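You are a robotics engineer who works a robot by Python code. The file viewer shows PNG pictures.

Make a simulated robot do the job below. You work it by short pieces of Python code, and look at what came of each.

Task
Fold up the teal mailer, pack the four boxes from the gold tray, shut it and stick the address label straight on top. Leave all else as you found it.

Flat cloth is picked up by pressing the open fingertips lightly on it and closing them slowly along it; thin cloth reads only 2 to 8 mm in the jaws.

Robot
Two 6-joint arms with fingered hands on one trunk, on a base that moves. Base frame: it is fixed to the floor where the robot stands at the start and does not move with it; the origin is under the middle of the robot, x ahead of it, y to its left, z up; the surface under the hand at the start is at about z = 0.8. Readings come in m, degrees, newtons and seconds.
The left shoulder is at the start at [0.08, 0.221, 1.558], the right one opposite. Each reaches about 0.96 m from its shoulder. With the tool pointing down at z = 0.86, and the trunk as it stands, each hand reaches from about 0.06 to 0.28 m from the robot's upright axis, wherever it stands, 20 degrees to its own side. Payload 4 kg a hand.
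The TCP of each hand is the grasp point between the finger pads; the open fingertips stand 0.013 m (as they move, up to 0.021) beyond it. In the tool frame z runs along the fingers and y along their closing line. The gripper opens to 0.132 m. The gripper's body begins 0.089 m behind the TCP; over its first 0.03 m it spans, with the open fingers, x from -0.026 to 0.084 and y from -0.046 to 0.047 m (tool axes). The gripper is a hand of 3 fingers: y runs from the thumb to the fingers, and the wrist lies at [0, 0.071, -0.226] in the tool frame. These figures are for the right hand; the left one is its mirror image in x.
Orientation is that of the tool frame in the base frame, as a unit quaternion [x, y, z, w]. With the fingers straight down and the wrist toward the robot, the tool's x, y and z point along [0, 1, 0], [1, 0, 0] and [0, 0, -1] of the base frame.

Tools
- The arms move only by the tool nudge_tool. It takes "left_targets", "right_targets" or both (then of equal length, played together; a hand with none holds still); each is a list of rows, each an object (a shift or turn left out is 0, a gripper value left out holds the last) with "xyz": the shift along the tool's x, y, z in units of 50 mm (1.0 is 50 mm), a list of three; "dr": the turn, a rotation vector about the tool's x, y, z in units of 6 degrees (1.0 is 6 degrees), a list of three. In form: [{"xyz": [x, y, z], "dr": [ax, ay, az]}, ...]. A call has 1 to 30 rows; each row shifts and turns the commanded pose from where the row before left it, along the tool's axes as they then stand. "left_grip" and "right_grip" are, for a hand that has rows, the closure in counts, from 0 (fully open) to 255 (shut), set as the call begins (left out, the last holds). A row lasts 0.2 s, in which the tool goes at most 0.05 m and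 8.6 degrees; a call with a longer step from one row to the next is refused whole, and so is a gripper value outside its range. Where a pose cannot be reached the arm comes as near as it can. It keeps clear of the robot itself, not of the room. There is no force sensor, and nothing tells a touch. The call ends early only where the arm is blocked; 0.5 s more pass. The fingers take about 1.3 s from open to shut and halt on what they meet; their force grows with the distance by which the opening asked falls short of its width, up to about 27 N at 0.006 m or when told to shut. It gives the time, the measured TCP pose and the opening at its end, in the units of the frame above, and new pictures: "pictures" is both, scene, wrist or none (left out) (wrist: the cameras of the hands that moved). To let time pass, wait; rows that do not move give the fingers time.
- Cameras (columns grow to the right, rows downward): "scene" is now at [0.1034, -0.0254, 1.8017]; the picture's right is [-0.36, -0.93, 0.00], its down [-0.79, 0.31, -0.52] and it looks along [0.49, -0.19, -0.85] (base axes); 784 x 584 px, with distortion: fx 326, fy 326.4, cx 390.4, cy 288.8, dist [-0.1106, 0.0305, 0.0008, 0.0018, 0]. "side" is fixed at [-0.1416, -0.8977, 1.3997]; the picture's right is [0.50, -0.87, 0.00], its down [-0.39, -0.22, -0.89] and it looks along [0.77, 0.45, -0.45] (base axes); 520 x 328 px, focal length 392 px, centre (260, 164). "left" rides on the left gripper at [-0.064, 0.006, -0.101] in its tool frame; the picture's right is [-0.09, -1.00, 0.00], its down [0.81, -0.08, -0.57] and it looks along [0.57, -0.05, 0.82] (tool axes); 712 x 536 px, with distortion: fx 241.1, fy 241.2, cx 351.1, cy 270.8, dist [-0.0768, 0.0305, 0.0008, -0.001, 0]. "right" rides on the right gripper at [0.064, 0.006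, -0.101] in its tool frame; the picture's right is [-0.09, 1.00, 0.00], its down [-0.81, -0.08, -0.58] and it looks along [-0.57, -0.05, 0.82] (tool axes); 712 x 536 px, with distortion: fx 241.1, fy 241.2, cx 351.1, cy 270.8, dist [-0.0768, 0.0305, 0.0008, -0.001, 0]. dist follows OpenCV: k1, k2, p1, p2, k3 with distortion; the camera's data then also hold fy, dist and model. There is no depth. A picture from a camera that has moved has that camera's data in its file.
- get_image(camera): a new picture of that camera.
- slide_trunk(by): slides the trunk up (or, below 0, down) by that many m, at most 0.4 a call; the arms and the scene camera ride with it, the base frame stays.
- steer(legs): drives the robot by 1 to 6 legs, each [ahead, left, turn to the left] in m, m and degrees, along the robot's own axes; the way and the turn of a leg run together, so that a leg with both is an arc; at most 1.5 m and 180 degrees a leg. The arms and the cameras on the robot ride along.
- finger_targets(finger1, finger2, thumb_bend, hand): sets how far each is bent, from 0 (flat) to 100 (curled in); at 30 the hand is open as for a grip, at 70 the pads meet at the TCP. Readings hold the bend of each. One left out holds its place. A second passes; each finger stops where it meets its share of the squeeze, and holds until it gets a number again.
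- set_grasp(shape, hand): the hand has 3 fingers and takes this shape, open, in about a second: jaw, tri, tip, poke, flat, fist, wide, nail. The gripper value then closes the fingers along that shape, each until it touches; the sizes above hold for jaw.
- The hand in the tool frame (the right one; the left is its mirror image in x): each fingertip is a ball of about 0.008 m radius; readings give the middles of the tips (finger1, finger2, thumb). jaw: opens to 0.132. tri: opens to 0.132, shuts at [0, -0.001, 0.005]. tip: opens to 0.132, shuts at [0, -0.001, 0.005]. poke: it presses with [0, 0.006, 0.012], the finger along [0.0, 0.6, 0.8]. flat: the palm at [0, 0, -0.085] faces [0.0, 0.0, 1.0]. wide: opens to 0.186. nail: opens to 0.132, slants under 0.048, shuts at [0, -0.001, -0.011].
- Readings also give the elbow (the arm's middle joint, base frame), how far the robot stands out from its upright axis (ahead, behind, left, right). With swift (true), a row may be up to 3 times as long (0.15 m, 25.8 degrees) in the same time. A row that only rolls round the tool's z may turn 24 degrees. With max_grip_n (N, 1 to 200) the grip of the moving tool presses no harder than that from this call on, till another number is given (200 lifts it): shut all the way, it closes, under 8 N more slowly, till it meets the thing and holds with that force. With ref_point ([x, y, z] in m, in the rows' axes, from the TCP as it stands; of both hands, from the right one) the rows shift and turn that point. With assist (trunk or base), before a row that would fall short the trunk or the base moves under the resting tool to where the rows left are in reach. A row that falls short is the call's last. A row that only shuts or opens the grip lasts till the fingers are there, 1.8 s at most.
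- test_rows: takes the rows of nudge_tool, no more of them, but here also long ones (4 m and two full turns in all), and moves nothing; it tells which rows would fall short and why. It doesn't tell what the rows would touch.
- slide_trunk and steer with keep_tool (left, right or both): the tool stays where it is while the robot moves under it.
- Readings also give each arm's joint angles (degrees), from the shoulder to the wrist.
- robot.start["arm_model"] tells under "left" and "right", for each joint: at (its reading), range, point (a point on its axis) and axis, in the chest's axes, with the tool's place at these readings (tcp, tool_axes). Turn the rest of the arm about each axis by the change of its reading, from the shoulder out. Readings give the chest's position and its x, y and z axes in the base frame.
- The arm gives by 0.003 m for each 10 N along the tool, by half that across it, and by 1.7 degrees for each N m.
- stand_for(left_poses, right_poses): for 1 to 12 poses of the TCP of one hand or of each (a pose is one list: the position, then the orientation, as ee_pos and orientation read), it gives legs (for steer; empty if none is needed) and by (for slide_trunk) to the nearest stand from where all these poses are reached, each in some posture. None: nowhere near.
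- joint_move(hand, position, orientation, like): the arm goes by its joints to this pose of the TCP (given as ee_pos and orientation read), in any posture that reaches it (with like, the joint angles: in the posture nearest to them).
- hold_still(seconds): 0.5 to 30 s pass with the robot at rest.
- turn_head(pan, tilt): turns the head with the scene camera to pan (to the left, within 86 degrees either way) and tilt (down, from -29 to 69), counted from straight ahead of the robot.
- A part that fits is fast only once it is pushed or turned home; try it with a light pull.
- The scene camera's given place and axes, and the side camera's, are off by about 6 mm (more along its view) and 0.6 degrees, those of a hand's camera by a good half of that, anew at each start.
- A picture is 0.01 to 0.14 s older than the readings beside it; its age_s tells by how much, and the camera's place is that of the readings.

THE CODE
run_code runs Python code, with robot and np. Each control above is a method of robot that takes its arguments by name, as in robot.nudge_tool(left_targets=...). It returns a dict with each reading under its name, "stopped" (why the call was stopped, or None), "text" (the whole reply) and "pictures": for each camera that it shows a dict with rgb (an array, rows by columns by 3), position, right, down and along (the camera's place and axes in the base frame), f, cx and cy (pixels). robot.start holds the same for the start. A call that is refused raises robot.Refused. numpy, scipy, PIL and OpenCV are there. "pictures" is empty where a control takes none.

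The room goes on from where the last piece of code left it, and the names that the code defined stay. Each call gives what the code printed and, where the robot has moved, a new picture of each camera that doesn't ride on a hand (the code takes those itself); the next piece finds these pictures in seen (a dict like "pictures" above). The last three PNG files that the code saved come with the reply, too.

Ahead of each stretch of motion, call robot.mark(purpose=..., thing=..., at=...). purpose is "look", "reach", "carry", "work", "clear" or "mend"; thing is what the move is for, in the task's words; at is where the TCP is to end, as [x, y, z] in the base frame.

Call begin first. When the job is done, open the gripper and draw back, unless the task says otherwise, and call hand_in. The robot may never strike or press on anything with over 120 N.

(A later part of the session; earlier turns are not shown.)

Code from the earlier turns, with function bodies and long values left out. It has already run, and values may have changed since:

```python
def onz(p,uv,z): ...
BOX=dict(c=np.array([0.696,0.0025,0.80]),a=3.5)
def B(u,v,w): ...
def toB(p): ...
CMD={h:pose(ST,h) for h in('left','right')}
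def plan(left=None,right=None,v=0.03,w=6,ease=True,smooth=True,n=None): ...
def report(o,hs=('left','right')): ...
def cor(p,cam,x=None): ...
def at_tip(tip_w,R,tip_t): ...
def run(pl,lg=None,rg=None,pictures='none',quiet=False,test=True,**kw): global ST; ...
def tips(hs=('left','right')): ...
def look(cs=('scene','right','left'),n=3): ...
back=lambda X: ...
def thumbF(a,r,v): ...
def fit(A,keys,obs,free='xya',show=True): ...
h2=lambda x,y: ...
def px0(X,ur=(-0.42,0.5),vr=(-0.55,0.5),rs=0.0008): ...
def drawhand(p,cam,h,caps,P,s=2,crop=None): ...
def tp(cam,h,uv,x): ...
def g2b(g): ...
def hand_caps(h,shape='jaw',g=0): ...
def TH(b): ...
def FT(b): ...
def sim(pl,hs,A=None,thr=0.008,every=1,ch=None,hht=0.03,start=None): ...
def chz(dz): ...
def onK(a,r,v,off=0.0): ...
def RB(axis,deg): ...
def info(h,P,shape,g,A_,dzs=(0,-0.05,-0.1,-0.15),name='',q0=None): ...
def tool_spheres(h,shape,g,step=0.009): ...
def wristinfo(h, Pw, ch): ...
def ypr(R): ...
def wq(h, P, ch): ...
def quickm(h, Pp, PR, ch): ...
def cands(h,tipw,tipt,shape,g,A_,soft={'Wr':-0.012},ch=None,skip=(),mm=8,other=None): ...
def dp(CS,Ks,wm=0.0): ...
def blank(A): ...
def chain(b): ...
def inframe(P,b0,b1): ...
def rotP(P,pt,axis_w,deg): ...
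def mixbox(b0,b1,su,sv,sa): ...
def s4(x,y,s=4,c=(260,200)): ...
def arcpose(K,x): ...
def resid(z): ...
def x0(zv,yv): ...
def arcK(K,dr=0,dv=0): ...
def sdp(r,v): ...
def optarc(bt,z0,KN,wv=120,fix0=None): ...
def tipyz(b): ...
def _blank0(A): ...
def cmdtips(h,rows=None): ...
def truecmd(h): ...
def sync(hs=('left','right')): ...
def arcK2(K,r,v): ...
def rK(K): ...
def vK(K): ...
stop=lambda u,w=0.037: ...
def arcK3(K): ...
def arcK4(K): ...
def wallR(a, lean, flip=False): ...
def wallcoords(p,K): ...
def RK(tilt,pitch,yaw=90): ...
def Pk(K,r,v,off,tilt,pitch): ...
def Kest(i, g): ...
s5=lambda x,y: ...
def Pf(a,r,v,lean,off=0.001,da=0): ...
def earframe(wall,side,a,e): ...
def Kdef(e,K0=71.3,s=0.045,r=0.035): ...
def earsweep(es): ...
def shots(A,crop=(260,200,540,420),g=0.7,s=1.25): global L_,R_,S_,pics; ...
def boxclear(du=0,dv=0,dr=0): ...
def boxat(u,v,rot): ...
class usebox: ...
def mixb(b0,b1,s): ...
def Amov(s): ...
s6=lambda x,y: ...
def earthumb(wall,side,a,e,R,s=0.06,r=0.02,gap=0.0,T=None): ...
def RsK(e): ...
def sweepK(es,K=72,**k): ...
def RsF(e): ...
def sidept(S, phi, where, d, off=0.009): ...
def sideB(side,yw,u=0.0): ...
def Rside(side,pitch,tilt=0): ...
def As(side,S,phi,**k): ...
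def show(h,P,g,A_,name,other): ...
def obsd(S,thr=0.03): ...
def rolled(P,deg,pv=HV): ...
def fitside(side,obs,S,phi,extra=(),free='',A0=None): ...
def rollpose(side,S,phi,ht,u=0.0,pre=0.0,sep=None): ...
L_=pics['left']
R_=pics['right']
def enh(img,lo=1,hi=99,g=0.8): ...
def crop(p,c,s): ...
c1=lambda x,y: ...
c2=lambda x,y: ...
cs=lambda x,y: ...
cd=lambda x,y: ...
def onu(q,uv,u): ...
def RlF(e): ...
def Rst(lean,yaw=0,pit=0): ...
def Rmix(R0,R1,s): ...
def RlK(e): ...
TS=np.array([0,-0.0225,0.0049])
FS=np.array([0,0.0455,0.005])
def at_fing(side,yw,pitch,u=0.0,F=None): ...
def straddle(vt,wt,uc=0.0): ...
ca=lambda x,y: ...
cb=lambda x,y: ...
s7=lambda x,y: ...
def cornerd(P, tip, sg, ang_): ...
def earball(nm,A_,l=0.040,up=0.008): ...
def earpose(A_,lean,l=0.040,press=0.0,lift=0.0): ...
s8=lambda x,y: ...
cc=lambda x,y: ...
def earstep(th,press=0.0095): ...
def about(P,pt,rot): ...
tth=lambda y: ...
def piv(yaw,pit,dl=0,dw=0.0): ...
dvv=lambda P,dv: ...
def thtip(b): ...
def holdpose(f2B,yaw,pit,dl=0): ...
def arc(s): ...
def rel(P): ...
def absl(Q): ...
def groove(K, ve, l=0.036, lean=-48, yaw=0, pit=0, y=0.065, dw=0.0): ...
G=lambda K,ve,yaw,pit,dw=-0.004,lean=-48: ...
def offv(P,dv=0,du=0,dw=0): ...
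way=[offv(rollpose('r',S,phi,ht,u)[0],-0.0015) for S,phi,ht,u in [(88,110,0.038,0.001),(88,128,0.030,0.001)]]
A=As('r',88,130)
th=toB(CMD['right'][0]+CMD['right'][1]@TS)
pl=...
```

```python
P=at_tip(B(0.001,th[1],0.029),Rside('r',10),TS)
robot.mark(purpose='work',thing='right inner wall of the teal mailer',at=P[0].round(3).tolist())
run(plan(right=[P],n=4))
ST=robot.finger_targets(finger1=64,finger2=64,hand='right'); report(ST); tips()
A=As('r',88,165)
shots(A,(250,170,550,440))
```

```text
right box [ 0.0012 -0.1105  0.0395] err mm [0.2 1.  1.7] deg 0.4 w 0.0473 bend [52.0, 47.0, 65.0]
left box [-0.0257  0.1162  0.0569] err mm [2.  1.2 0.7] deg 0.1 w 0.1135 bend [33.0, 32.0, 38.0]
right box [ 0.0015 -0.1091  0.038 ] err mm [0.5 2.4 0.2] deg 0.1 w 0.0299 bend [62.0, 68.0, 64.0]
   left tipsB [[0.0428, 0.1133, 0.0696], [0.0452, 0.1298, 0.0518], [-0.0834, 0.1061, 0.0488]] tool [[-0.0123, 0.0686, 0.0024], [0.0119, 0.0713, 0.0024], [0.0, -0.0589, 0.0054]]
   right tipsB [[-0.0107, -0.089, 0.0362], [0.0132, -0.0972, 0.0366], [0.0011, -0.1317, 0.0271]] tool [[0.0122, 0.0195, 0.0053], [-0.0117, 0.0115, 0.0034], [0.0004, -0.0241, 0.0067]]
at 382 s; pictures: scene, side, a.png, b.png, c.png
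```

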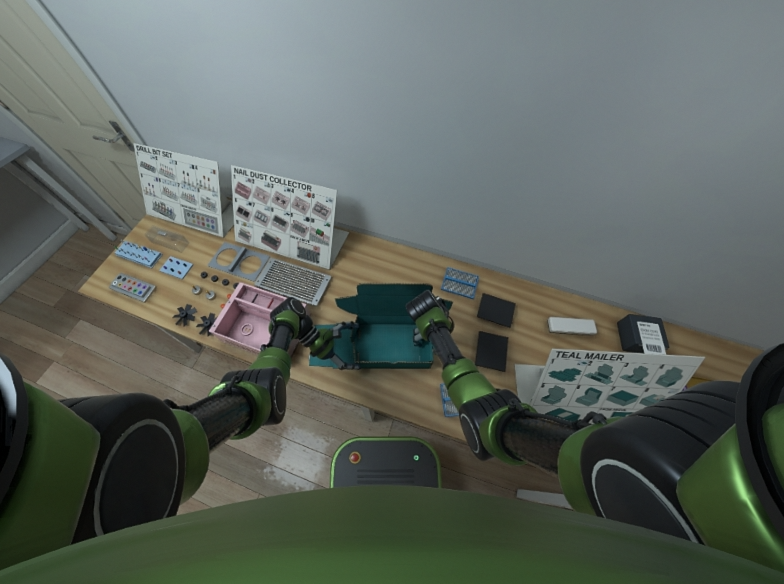

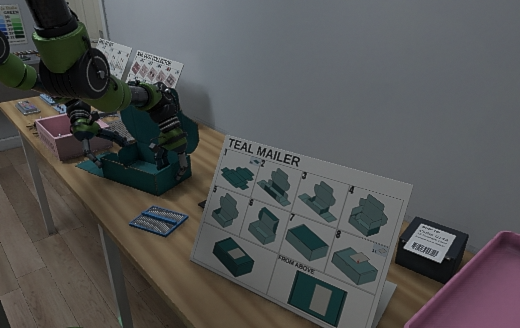

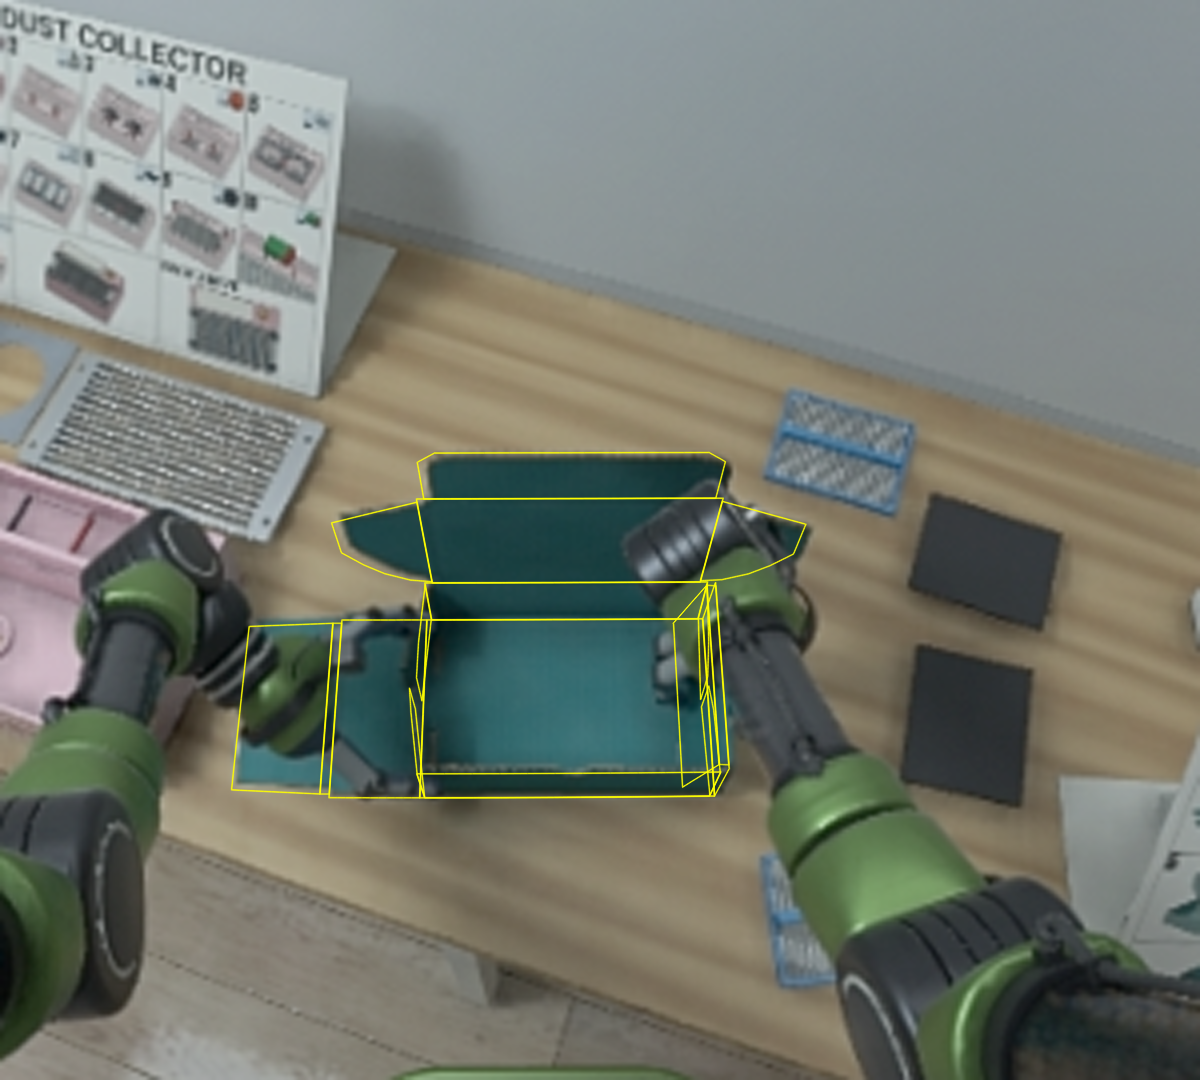

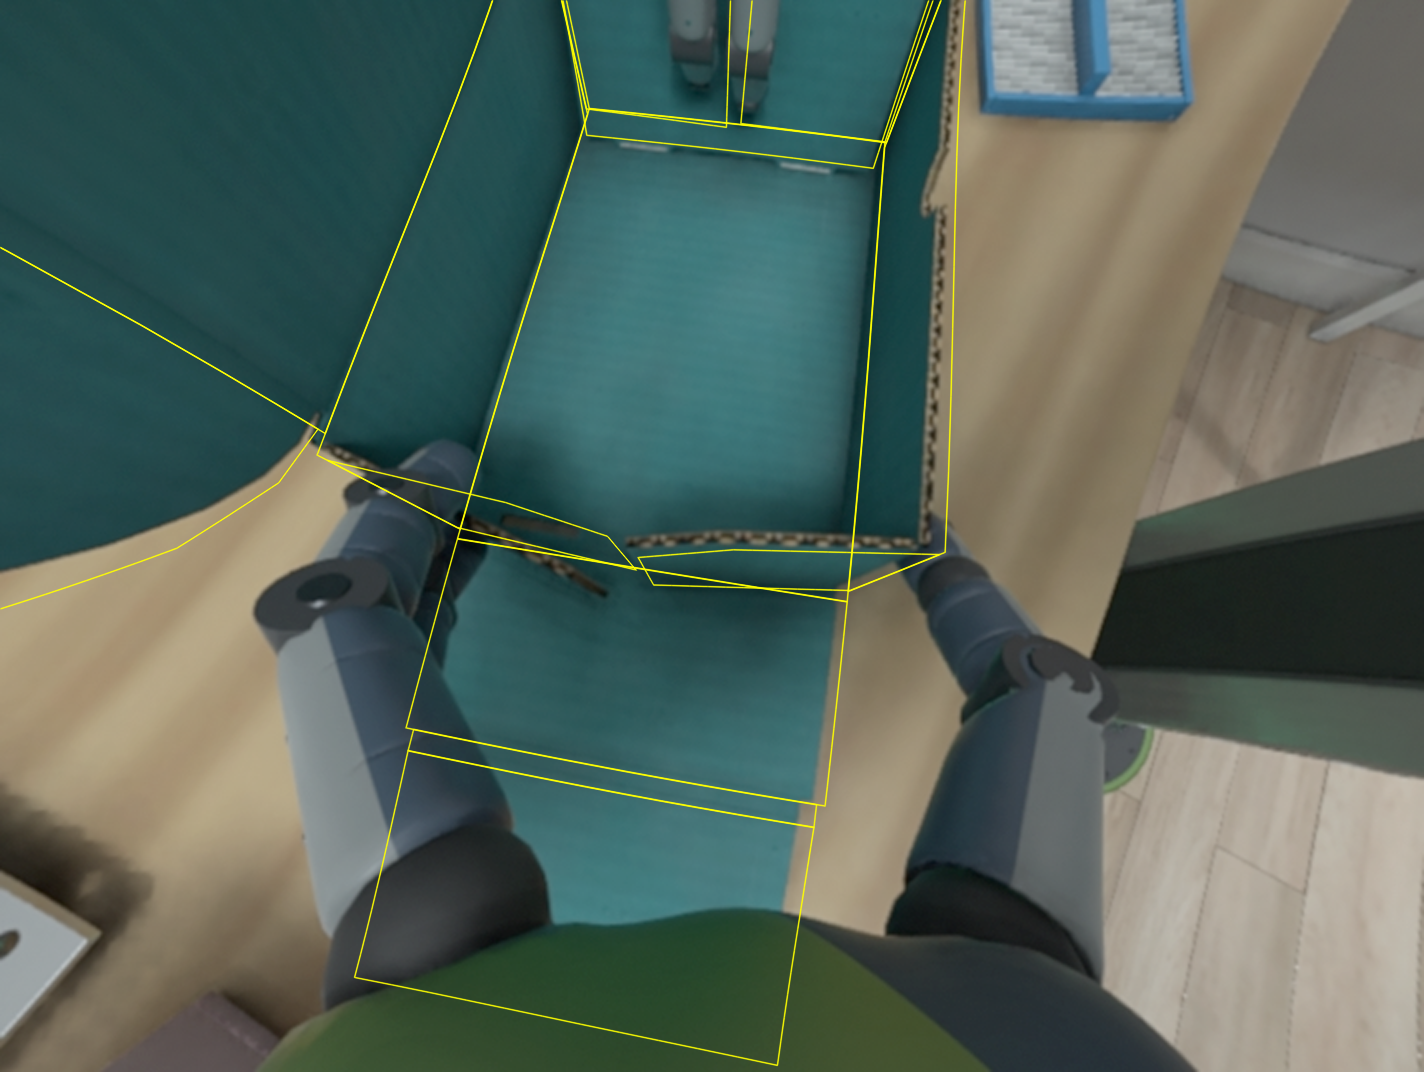

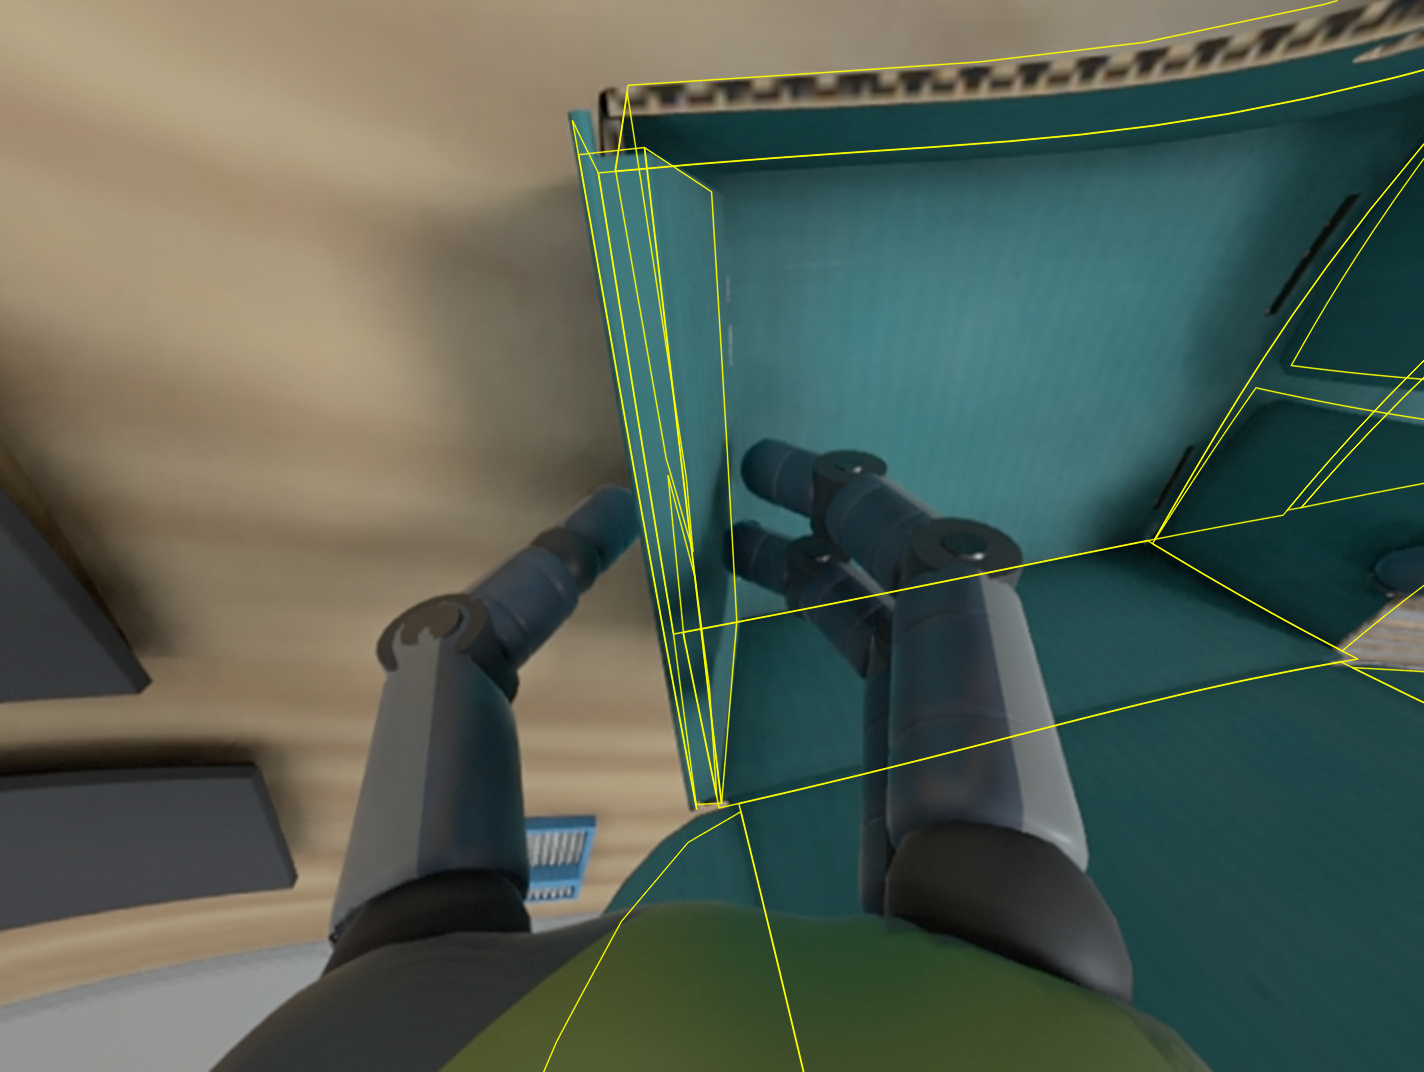

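```python
ST=robot.finger_targets(finger1=76,finger2=76,hand='right'); report(ST); tips(); print(ST['text'][-300:])
A=As('r',89,178)
shots(A,(250,170,550,440))
```

```text
left box [-0.0262  0.1157  0.0568] err mm [1.5 0.7 0.6] deg 0.4 w 0.1136 bend [33.0, 32.0, 38.0]
right box [ 0.003  -0.1098  0.0392] err mm [2.  1.8 1.4] deg 0.1 w 0.021 bend [71.0, 72.0, 63.0]
   left tipsB [[0.0423, 0.1124, 0.0697], [0.0448, 0.1289, 0.0519], [-0.0839, 0.1059, 0.0485]] tool [[-0.0123, 0.0686, 0.0024], [0.0119, 0.0713, 0.0024], [0.0, -0.0589, 0.0054]]
   right tipsB [[-0.0092, -0.1027, 0.0363], [0.0144, -0.1031, 0.039], [0.0035, -0.1354, 0.0275]] tool [[0.0123, 0.0064, 0.004], [-0.0114, 0.0066, 0.0013], [-0.0005, -0.0273, 0.007]]
, -0.1911, 1.2177]
trunk travel left (down, up): [-0.836, 0.004]
robot x, y, heading: [0.1794, -0.0021, 0.4]
stands out: [0.549, 0.29, 0.325, 0.31]
chest position: [0.1796, 0.0007, 1.5831]
chest axes: [[1.0, 0.0032, -0.002], [-0.0032, 1.0, -0.0005], [0.002, 0.0005, 1.0]]
head pan, tilt: [-0.1, 59.9]
at 384 s; pictures: scene, side, a.png, b.png, c.png
```

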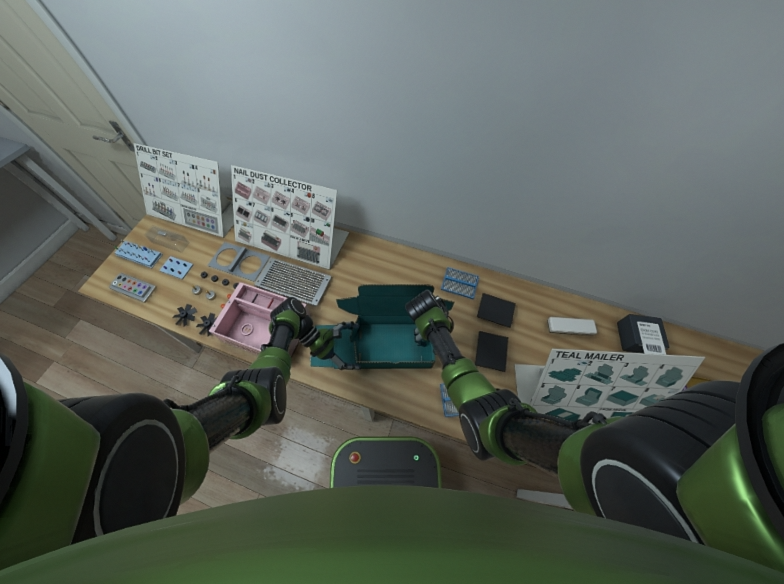

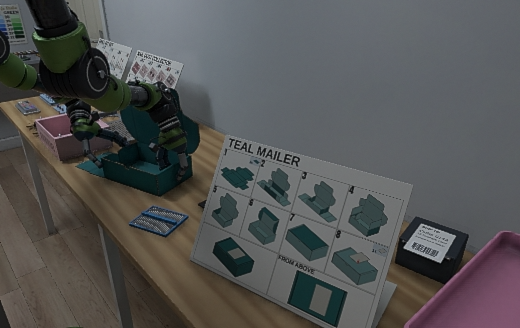

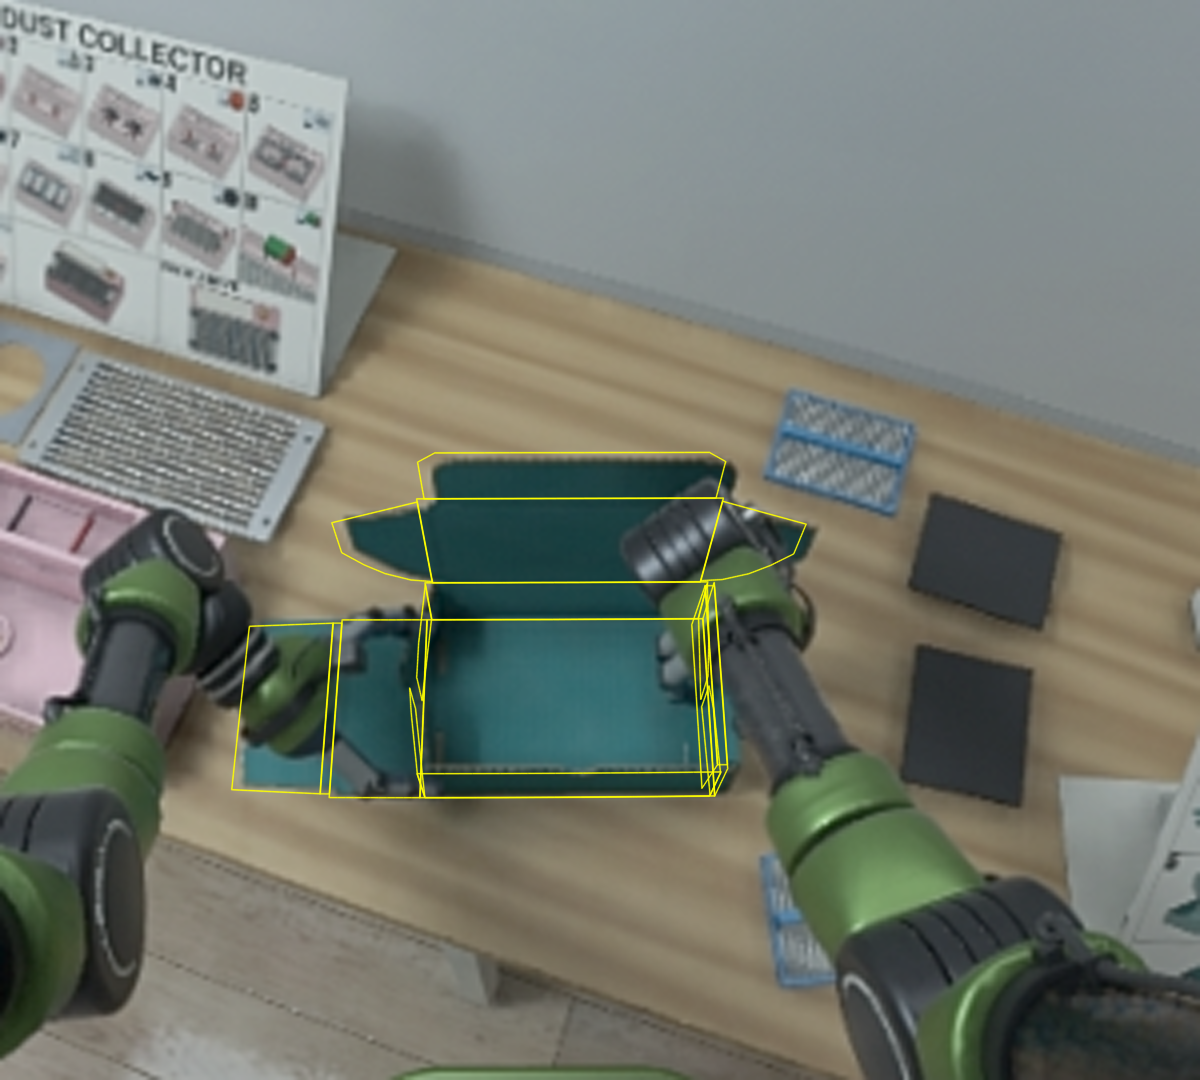

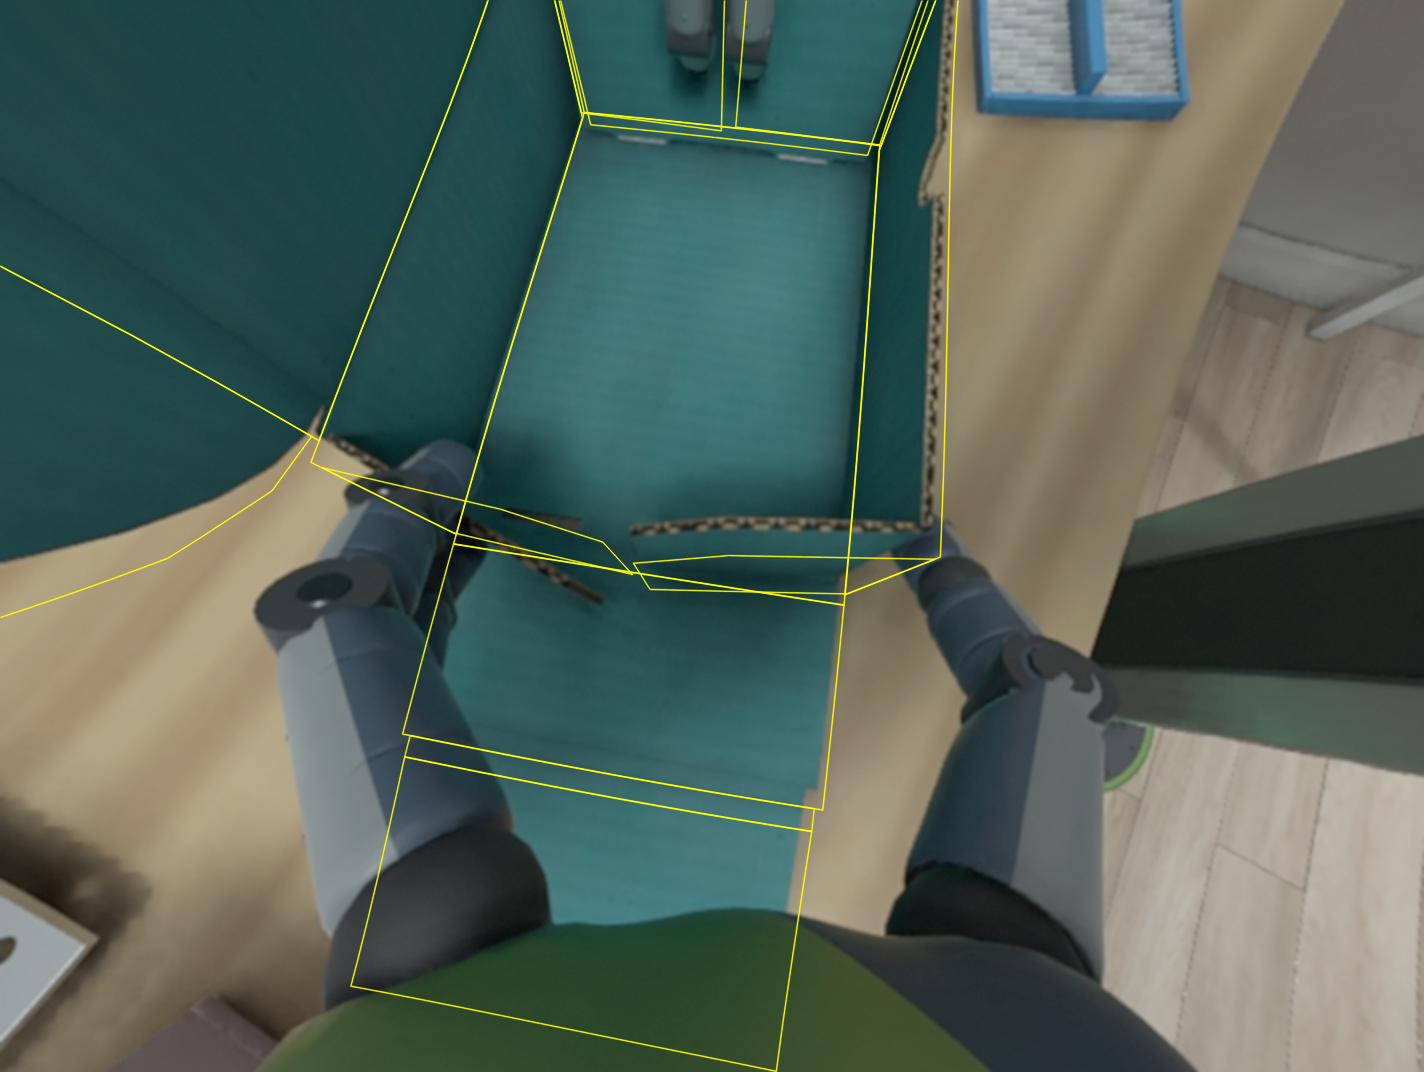

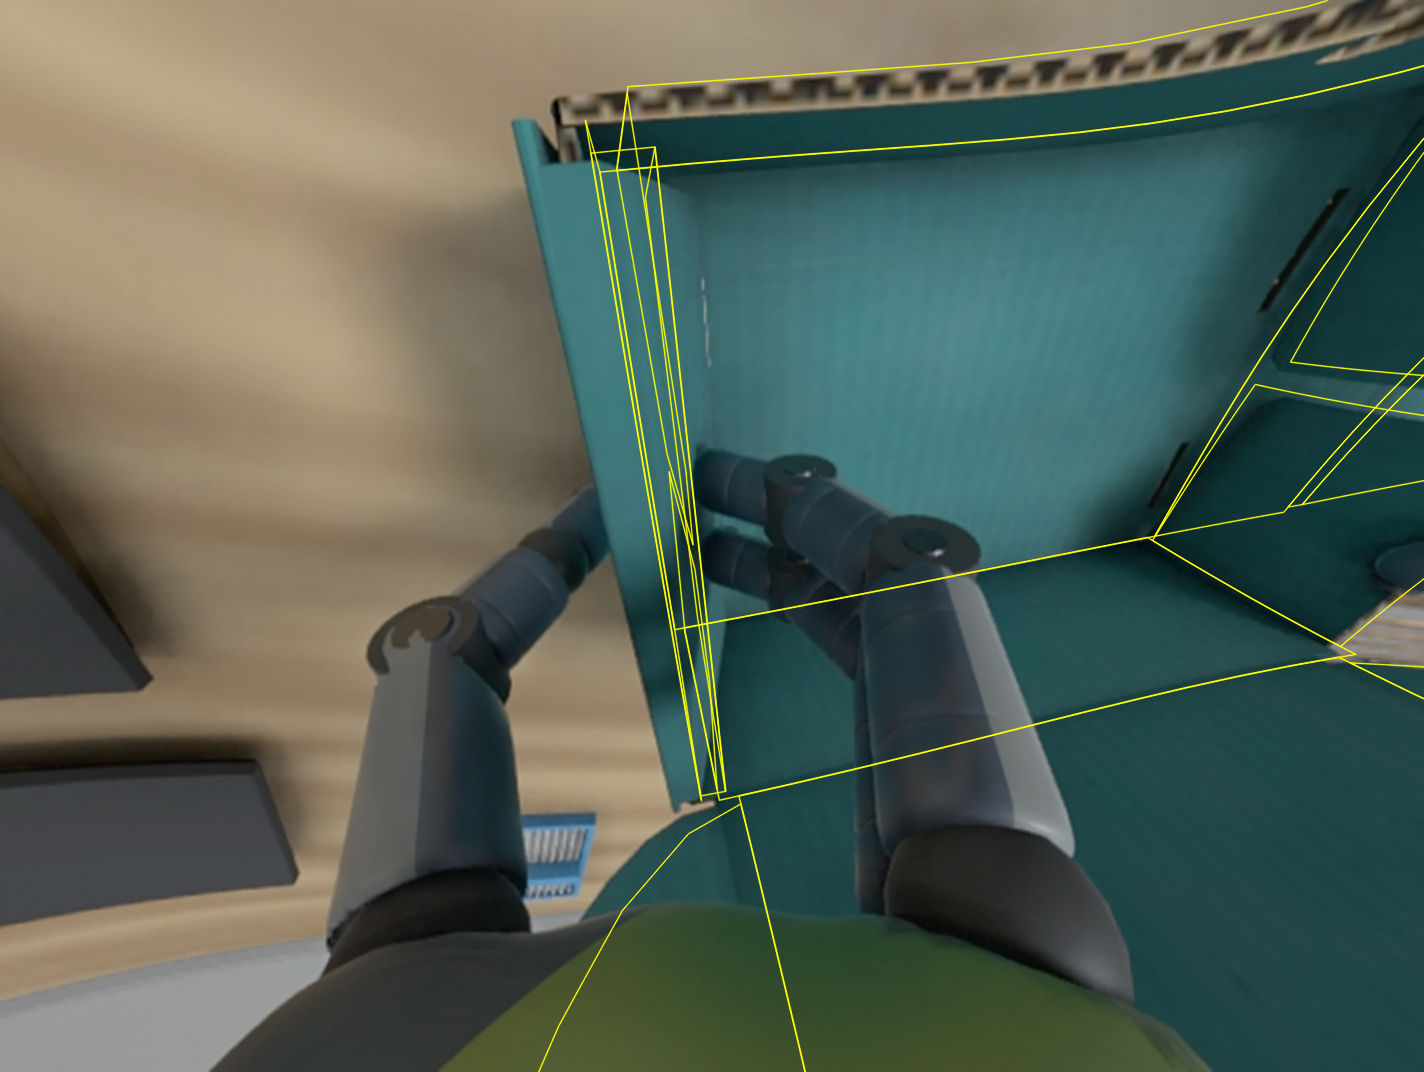

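```python
from PIL import Image
def zoom(p,x0,y0,x1,y1,s=6,g=0.7):
    im=(255*(p['rgb'][y0:y1,x0:x1]/255.)**g).astype(np.uint8)
    return np.array(Image.fromarray(im).resize(((x1-x0)*s,(y1-y0)*s),Image.BICUBIC))
Image.fromarray(zoom(L_,260,0,490,120,7)).save('a.png')
Image.fromarray(zoom(R_,240,30,420,270,6)).save('b.png')
sd=look(('side',))['side']
Image.fromarray(zoom(sd,70,110,230,210,10,0.55)).save('c.png')
```

```text
at 384 s; pictures: a.png, b.png, c.png
```

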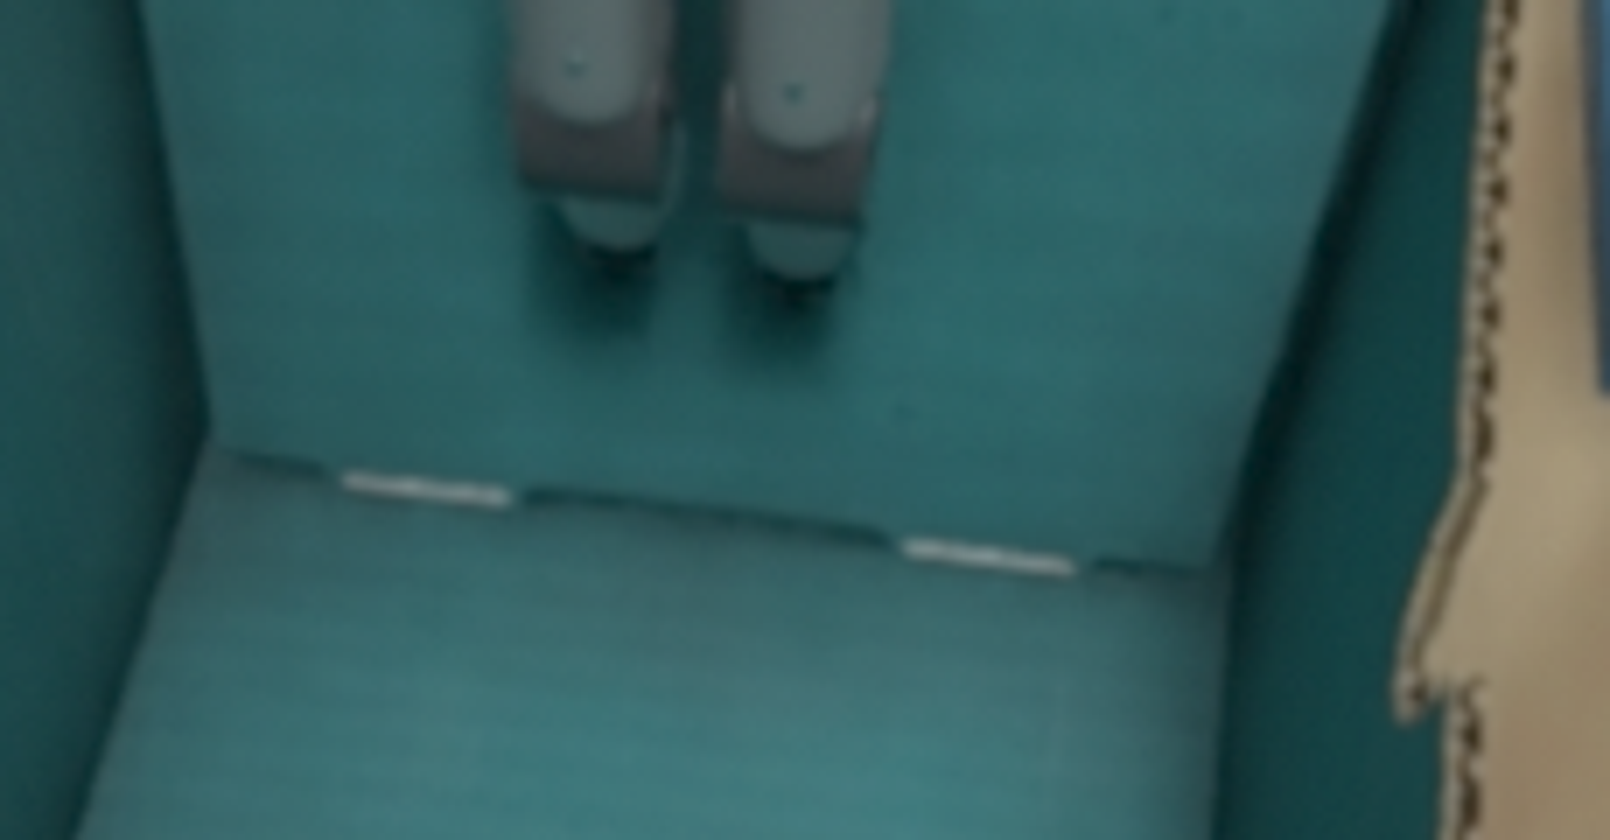

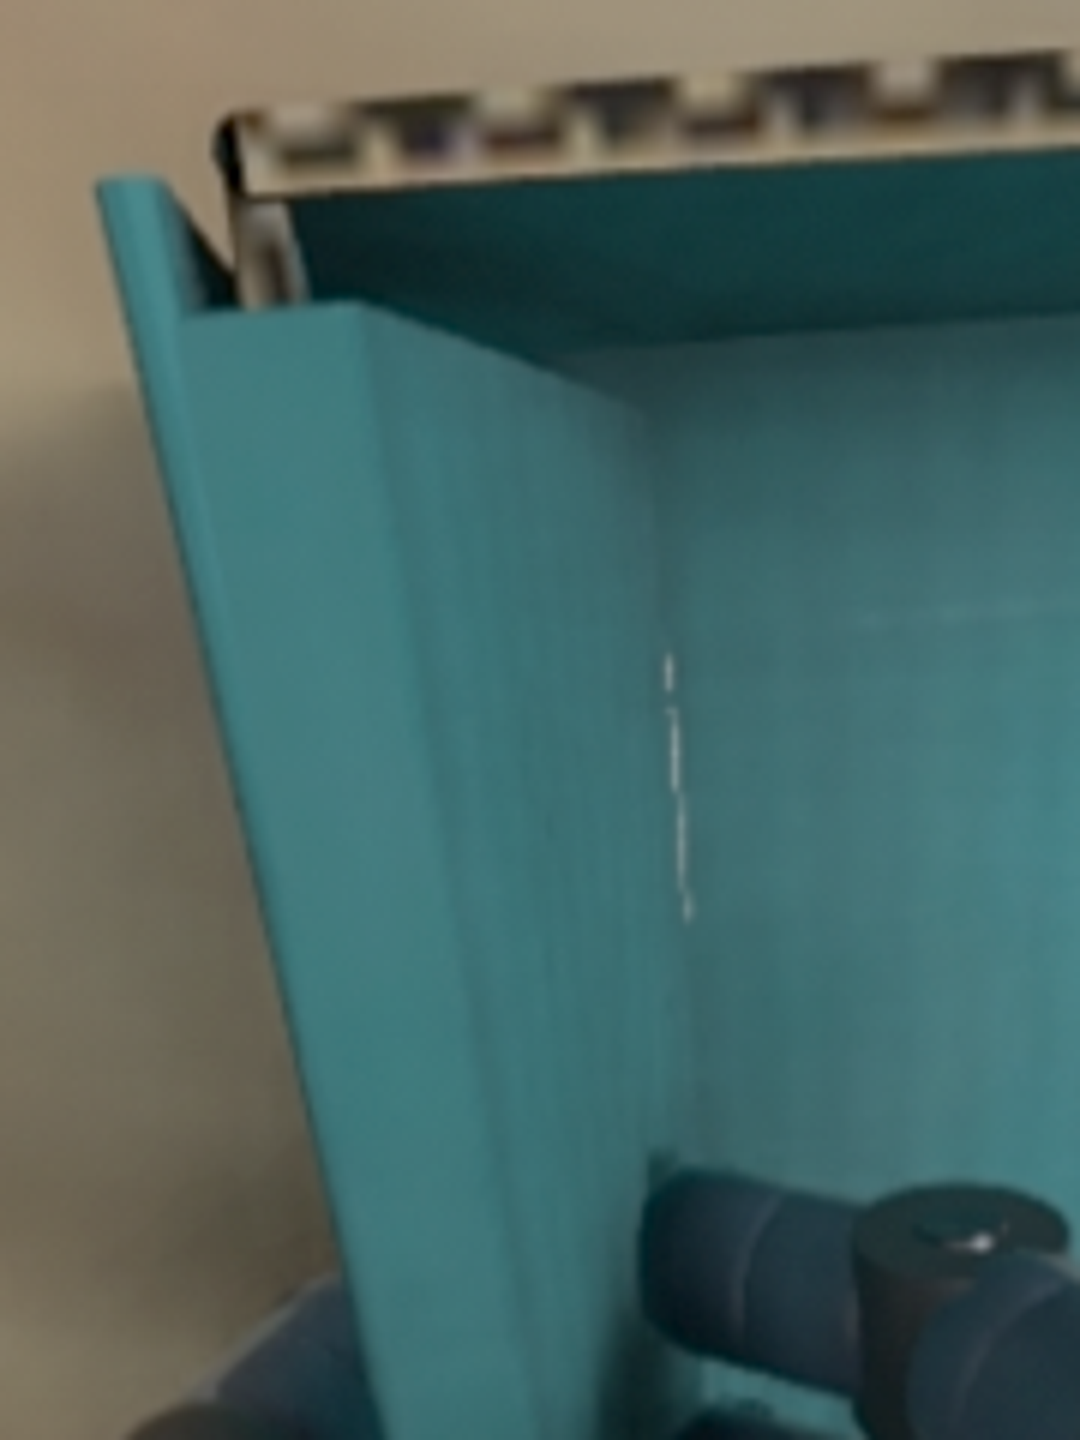

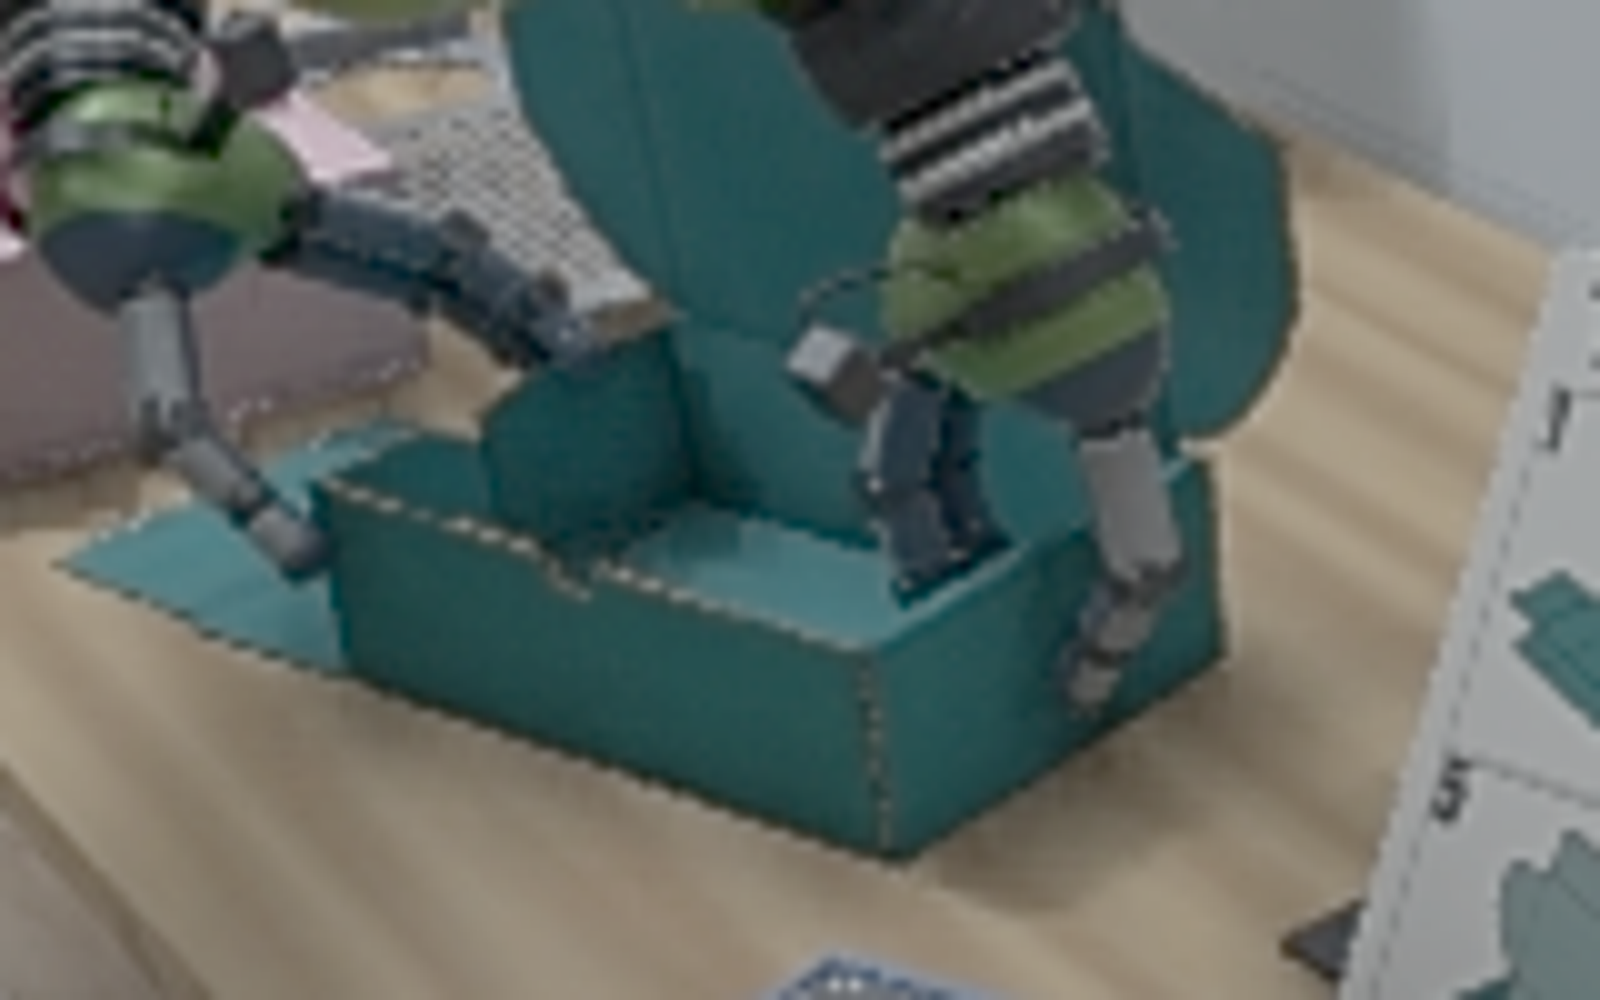

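```python
zb=BOX['c'][2]
def ow(cam,p,uv,w=0.0): return toB(onz(cor(p,cam),[uv],zb+w))[0].round(4)
for uv in [(260+342/7,480/7),(260+510/7,497/7),(260+902/7,548/7),(260+1075/7,567/7)]: print('L barb',ow('left',L_,uv,0.001))
for uv in [(240+668/6,30+655/6),(240+688/6,30+918/6)]: print('R barb',ow('right',R_,uv,0.001))
print('F top right inner corner',ow('right',R_,(240+240/6,30+198/6),0.0726),'outer',ow('right',R_,(240+232/6,30+112/6),0.0726))
print('S top outer',ow('right',R_,(240+98/6,30+182/6),0.0735),'S top inner',ow('right',R_,(240+162/6,30+178/6),0.0735))
print('spine inner corner',ow('right',R_,(240+358/6,30+302/6),0.075))
print('inner bottom corner',ow('right',R_,(240+645/6,30+410/6),0.003))
print('left slots',[ow('right',R_,(x/2,y/2),0.0) for x,y in [(1345,190),(1265,310),(1186,445),(1152,505)]])
print('F top left',ow('left',L_,(935/2,526/2),0.0726),'base left front',ow('left',L_,(838/2,578/2),0.0))
```

```text
L barb [ 0.0549 -0.1007  0.001 ]
L barb [ 0.03   -0.1007  0.001 ]
L barb [-0.0272 -0.0993  0.001 ]
L barb [-0.0519 -0.0996  0.001 ]
R barb [-0.0512 -0.0946  0.001 ]
R barb [-0.0275 -0.0946  0.001 ]
F top right inner corner [-0.0766 -0.1216  0.0726] outer [-0.079  -0.1213  0.0726]
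S top outer [-0.0773 -0.1265  0.0735] S top inner [-0.0772 -0.1242  0.0735]
spine inner corner [-0.0729 -0.1179  0.075 ]
inner bottom corner [-0.0699 -0.0953  0.003 ]
left slots [array([-0.0541,  0.106 ,  0.    ]), array([-0.0228,  0.1066,  0.    ]), array([0.0284, 0.1068, 0.    ]), array([0.0578, 0.1061, 0.    ])]
F top left [-0.0782  0.1063  0.0726] base left front [-0.0742  0.1078  0.    ]
at 384 s; pictures: none, as the robot has not moved
```

```python
P=at_tip(B(0.002,-0.1315,0.016),Rside('r',-8),TS)
pl=plan(right=[P],n=7); print(toB(P[0]+P[1]@np.array([0,0.021,0.005])).round(4))
sim(pl,{'left':('jaw',0,(36,38)),'right':('jaw',0,(62,64))},As('r',88,163),thr=0.02,every=2,hht=0.1)
```

```text
[ 0.002  -0.0884  0.0098]
right rows 7 min margin 29 max err 0.0000 max joint step 5 end q [-26.  21.   0.  38. -42. -86. -50.]
1  R{T: (10, wrist), eFr: (11, th2), eKr: (10, th2), Sr: (3, th2), Ir: (0, f12)}
3  R{base: (13, f12), L: (17, wrist), T: (11, wrist), eFr: (11, th2), eKr: (10, th2), Sr: (2, th2), Ir: (-3, f12)}
5  R{base: (5, f12), L: (13, wrist), T: (11, wrist), eFr: (10, th2), eKr: (9, th2), Sr: (2, th2), Pr: (17, th0), Ir: (-5, f22)}
6  HH(0.0936, cam, wrist) R{base: (2, f12), L: (12, wrist), T: (11, wrist), eFr: (10, th2), eKr: (9, th2), Sr: (2, th2), Pr: (14, th0), Ir: (-6, f12), TABLE: (4, f12)}
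at 384 s; pictures: none, as the robot has not moved
```

```python
P=at_tip(B(0.002,-0.1315,0.018),Rside('r',-7),TS)
robot.mark(purpose='work',thing='tabs of the right inner wall',at=P[0].round(3).tolist())
ST=robot.finger_targets(finger1=61,finger2=61,hand='right'); report(ST); tips(('right',))
run(plan(right=[P],n=7)); tips()
A=As('r',88,163)
shots(A,(250,170,550,440))
```

```text
left box [-0.0261  0.1162  0.0568] err mm [1.6 1.2 0.6] deg 0.4 w 0.1132 bend [33.0, 32.0, 38.0]
right box [ 0.0017 -0.111   0.0376] err mm [ 0.7  0.5 -0.2] deg 0.1 w 0.0397 bend [59.0, 62.0, 63.0]
   right tipsB [[-0.0098, -0.0841, 0.0358], [0.0137, -0.0879, 0.0399], [0.0015, -0.1368, 0.0264]] tool [[0.0116, 0.0262, 0.0064], [-0.0119, 0.0232, 0.0017], [0.0002, -0.0273, 0.0065]]
right box [ 0.0024 -0.1091  0.0189] err mm [ 0.4 -0.6 -1.3] deg 0.4 w 0.0373 bend [60.0, 61.0, 63.0]
   left tipsB [[0.0426, 0.112, 0.0692], [0.045, 0.1297, 0.0518], [-0.0837, 0.1065, 0.0486]] tool [[-0.0128, 0.0685, 0.0036], [0.0119, 0.0713, 0.0024], [0.0, -0.0589, 0.0054]]
   right tipsB [[-0.0092, -0.0859, 0.0088], [0.0148, -0.087, 0.0132], [0.0031, -0.1371, 0.0143]] tool [[0.0117, 0.0243, 0.0073], [-0.0123, 0.0227, 0.0031], [-0.0007, -0.0272, 0.0078]]
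at 388 s; pictures: scene, side, a.png, b.png, c.png
```

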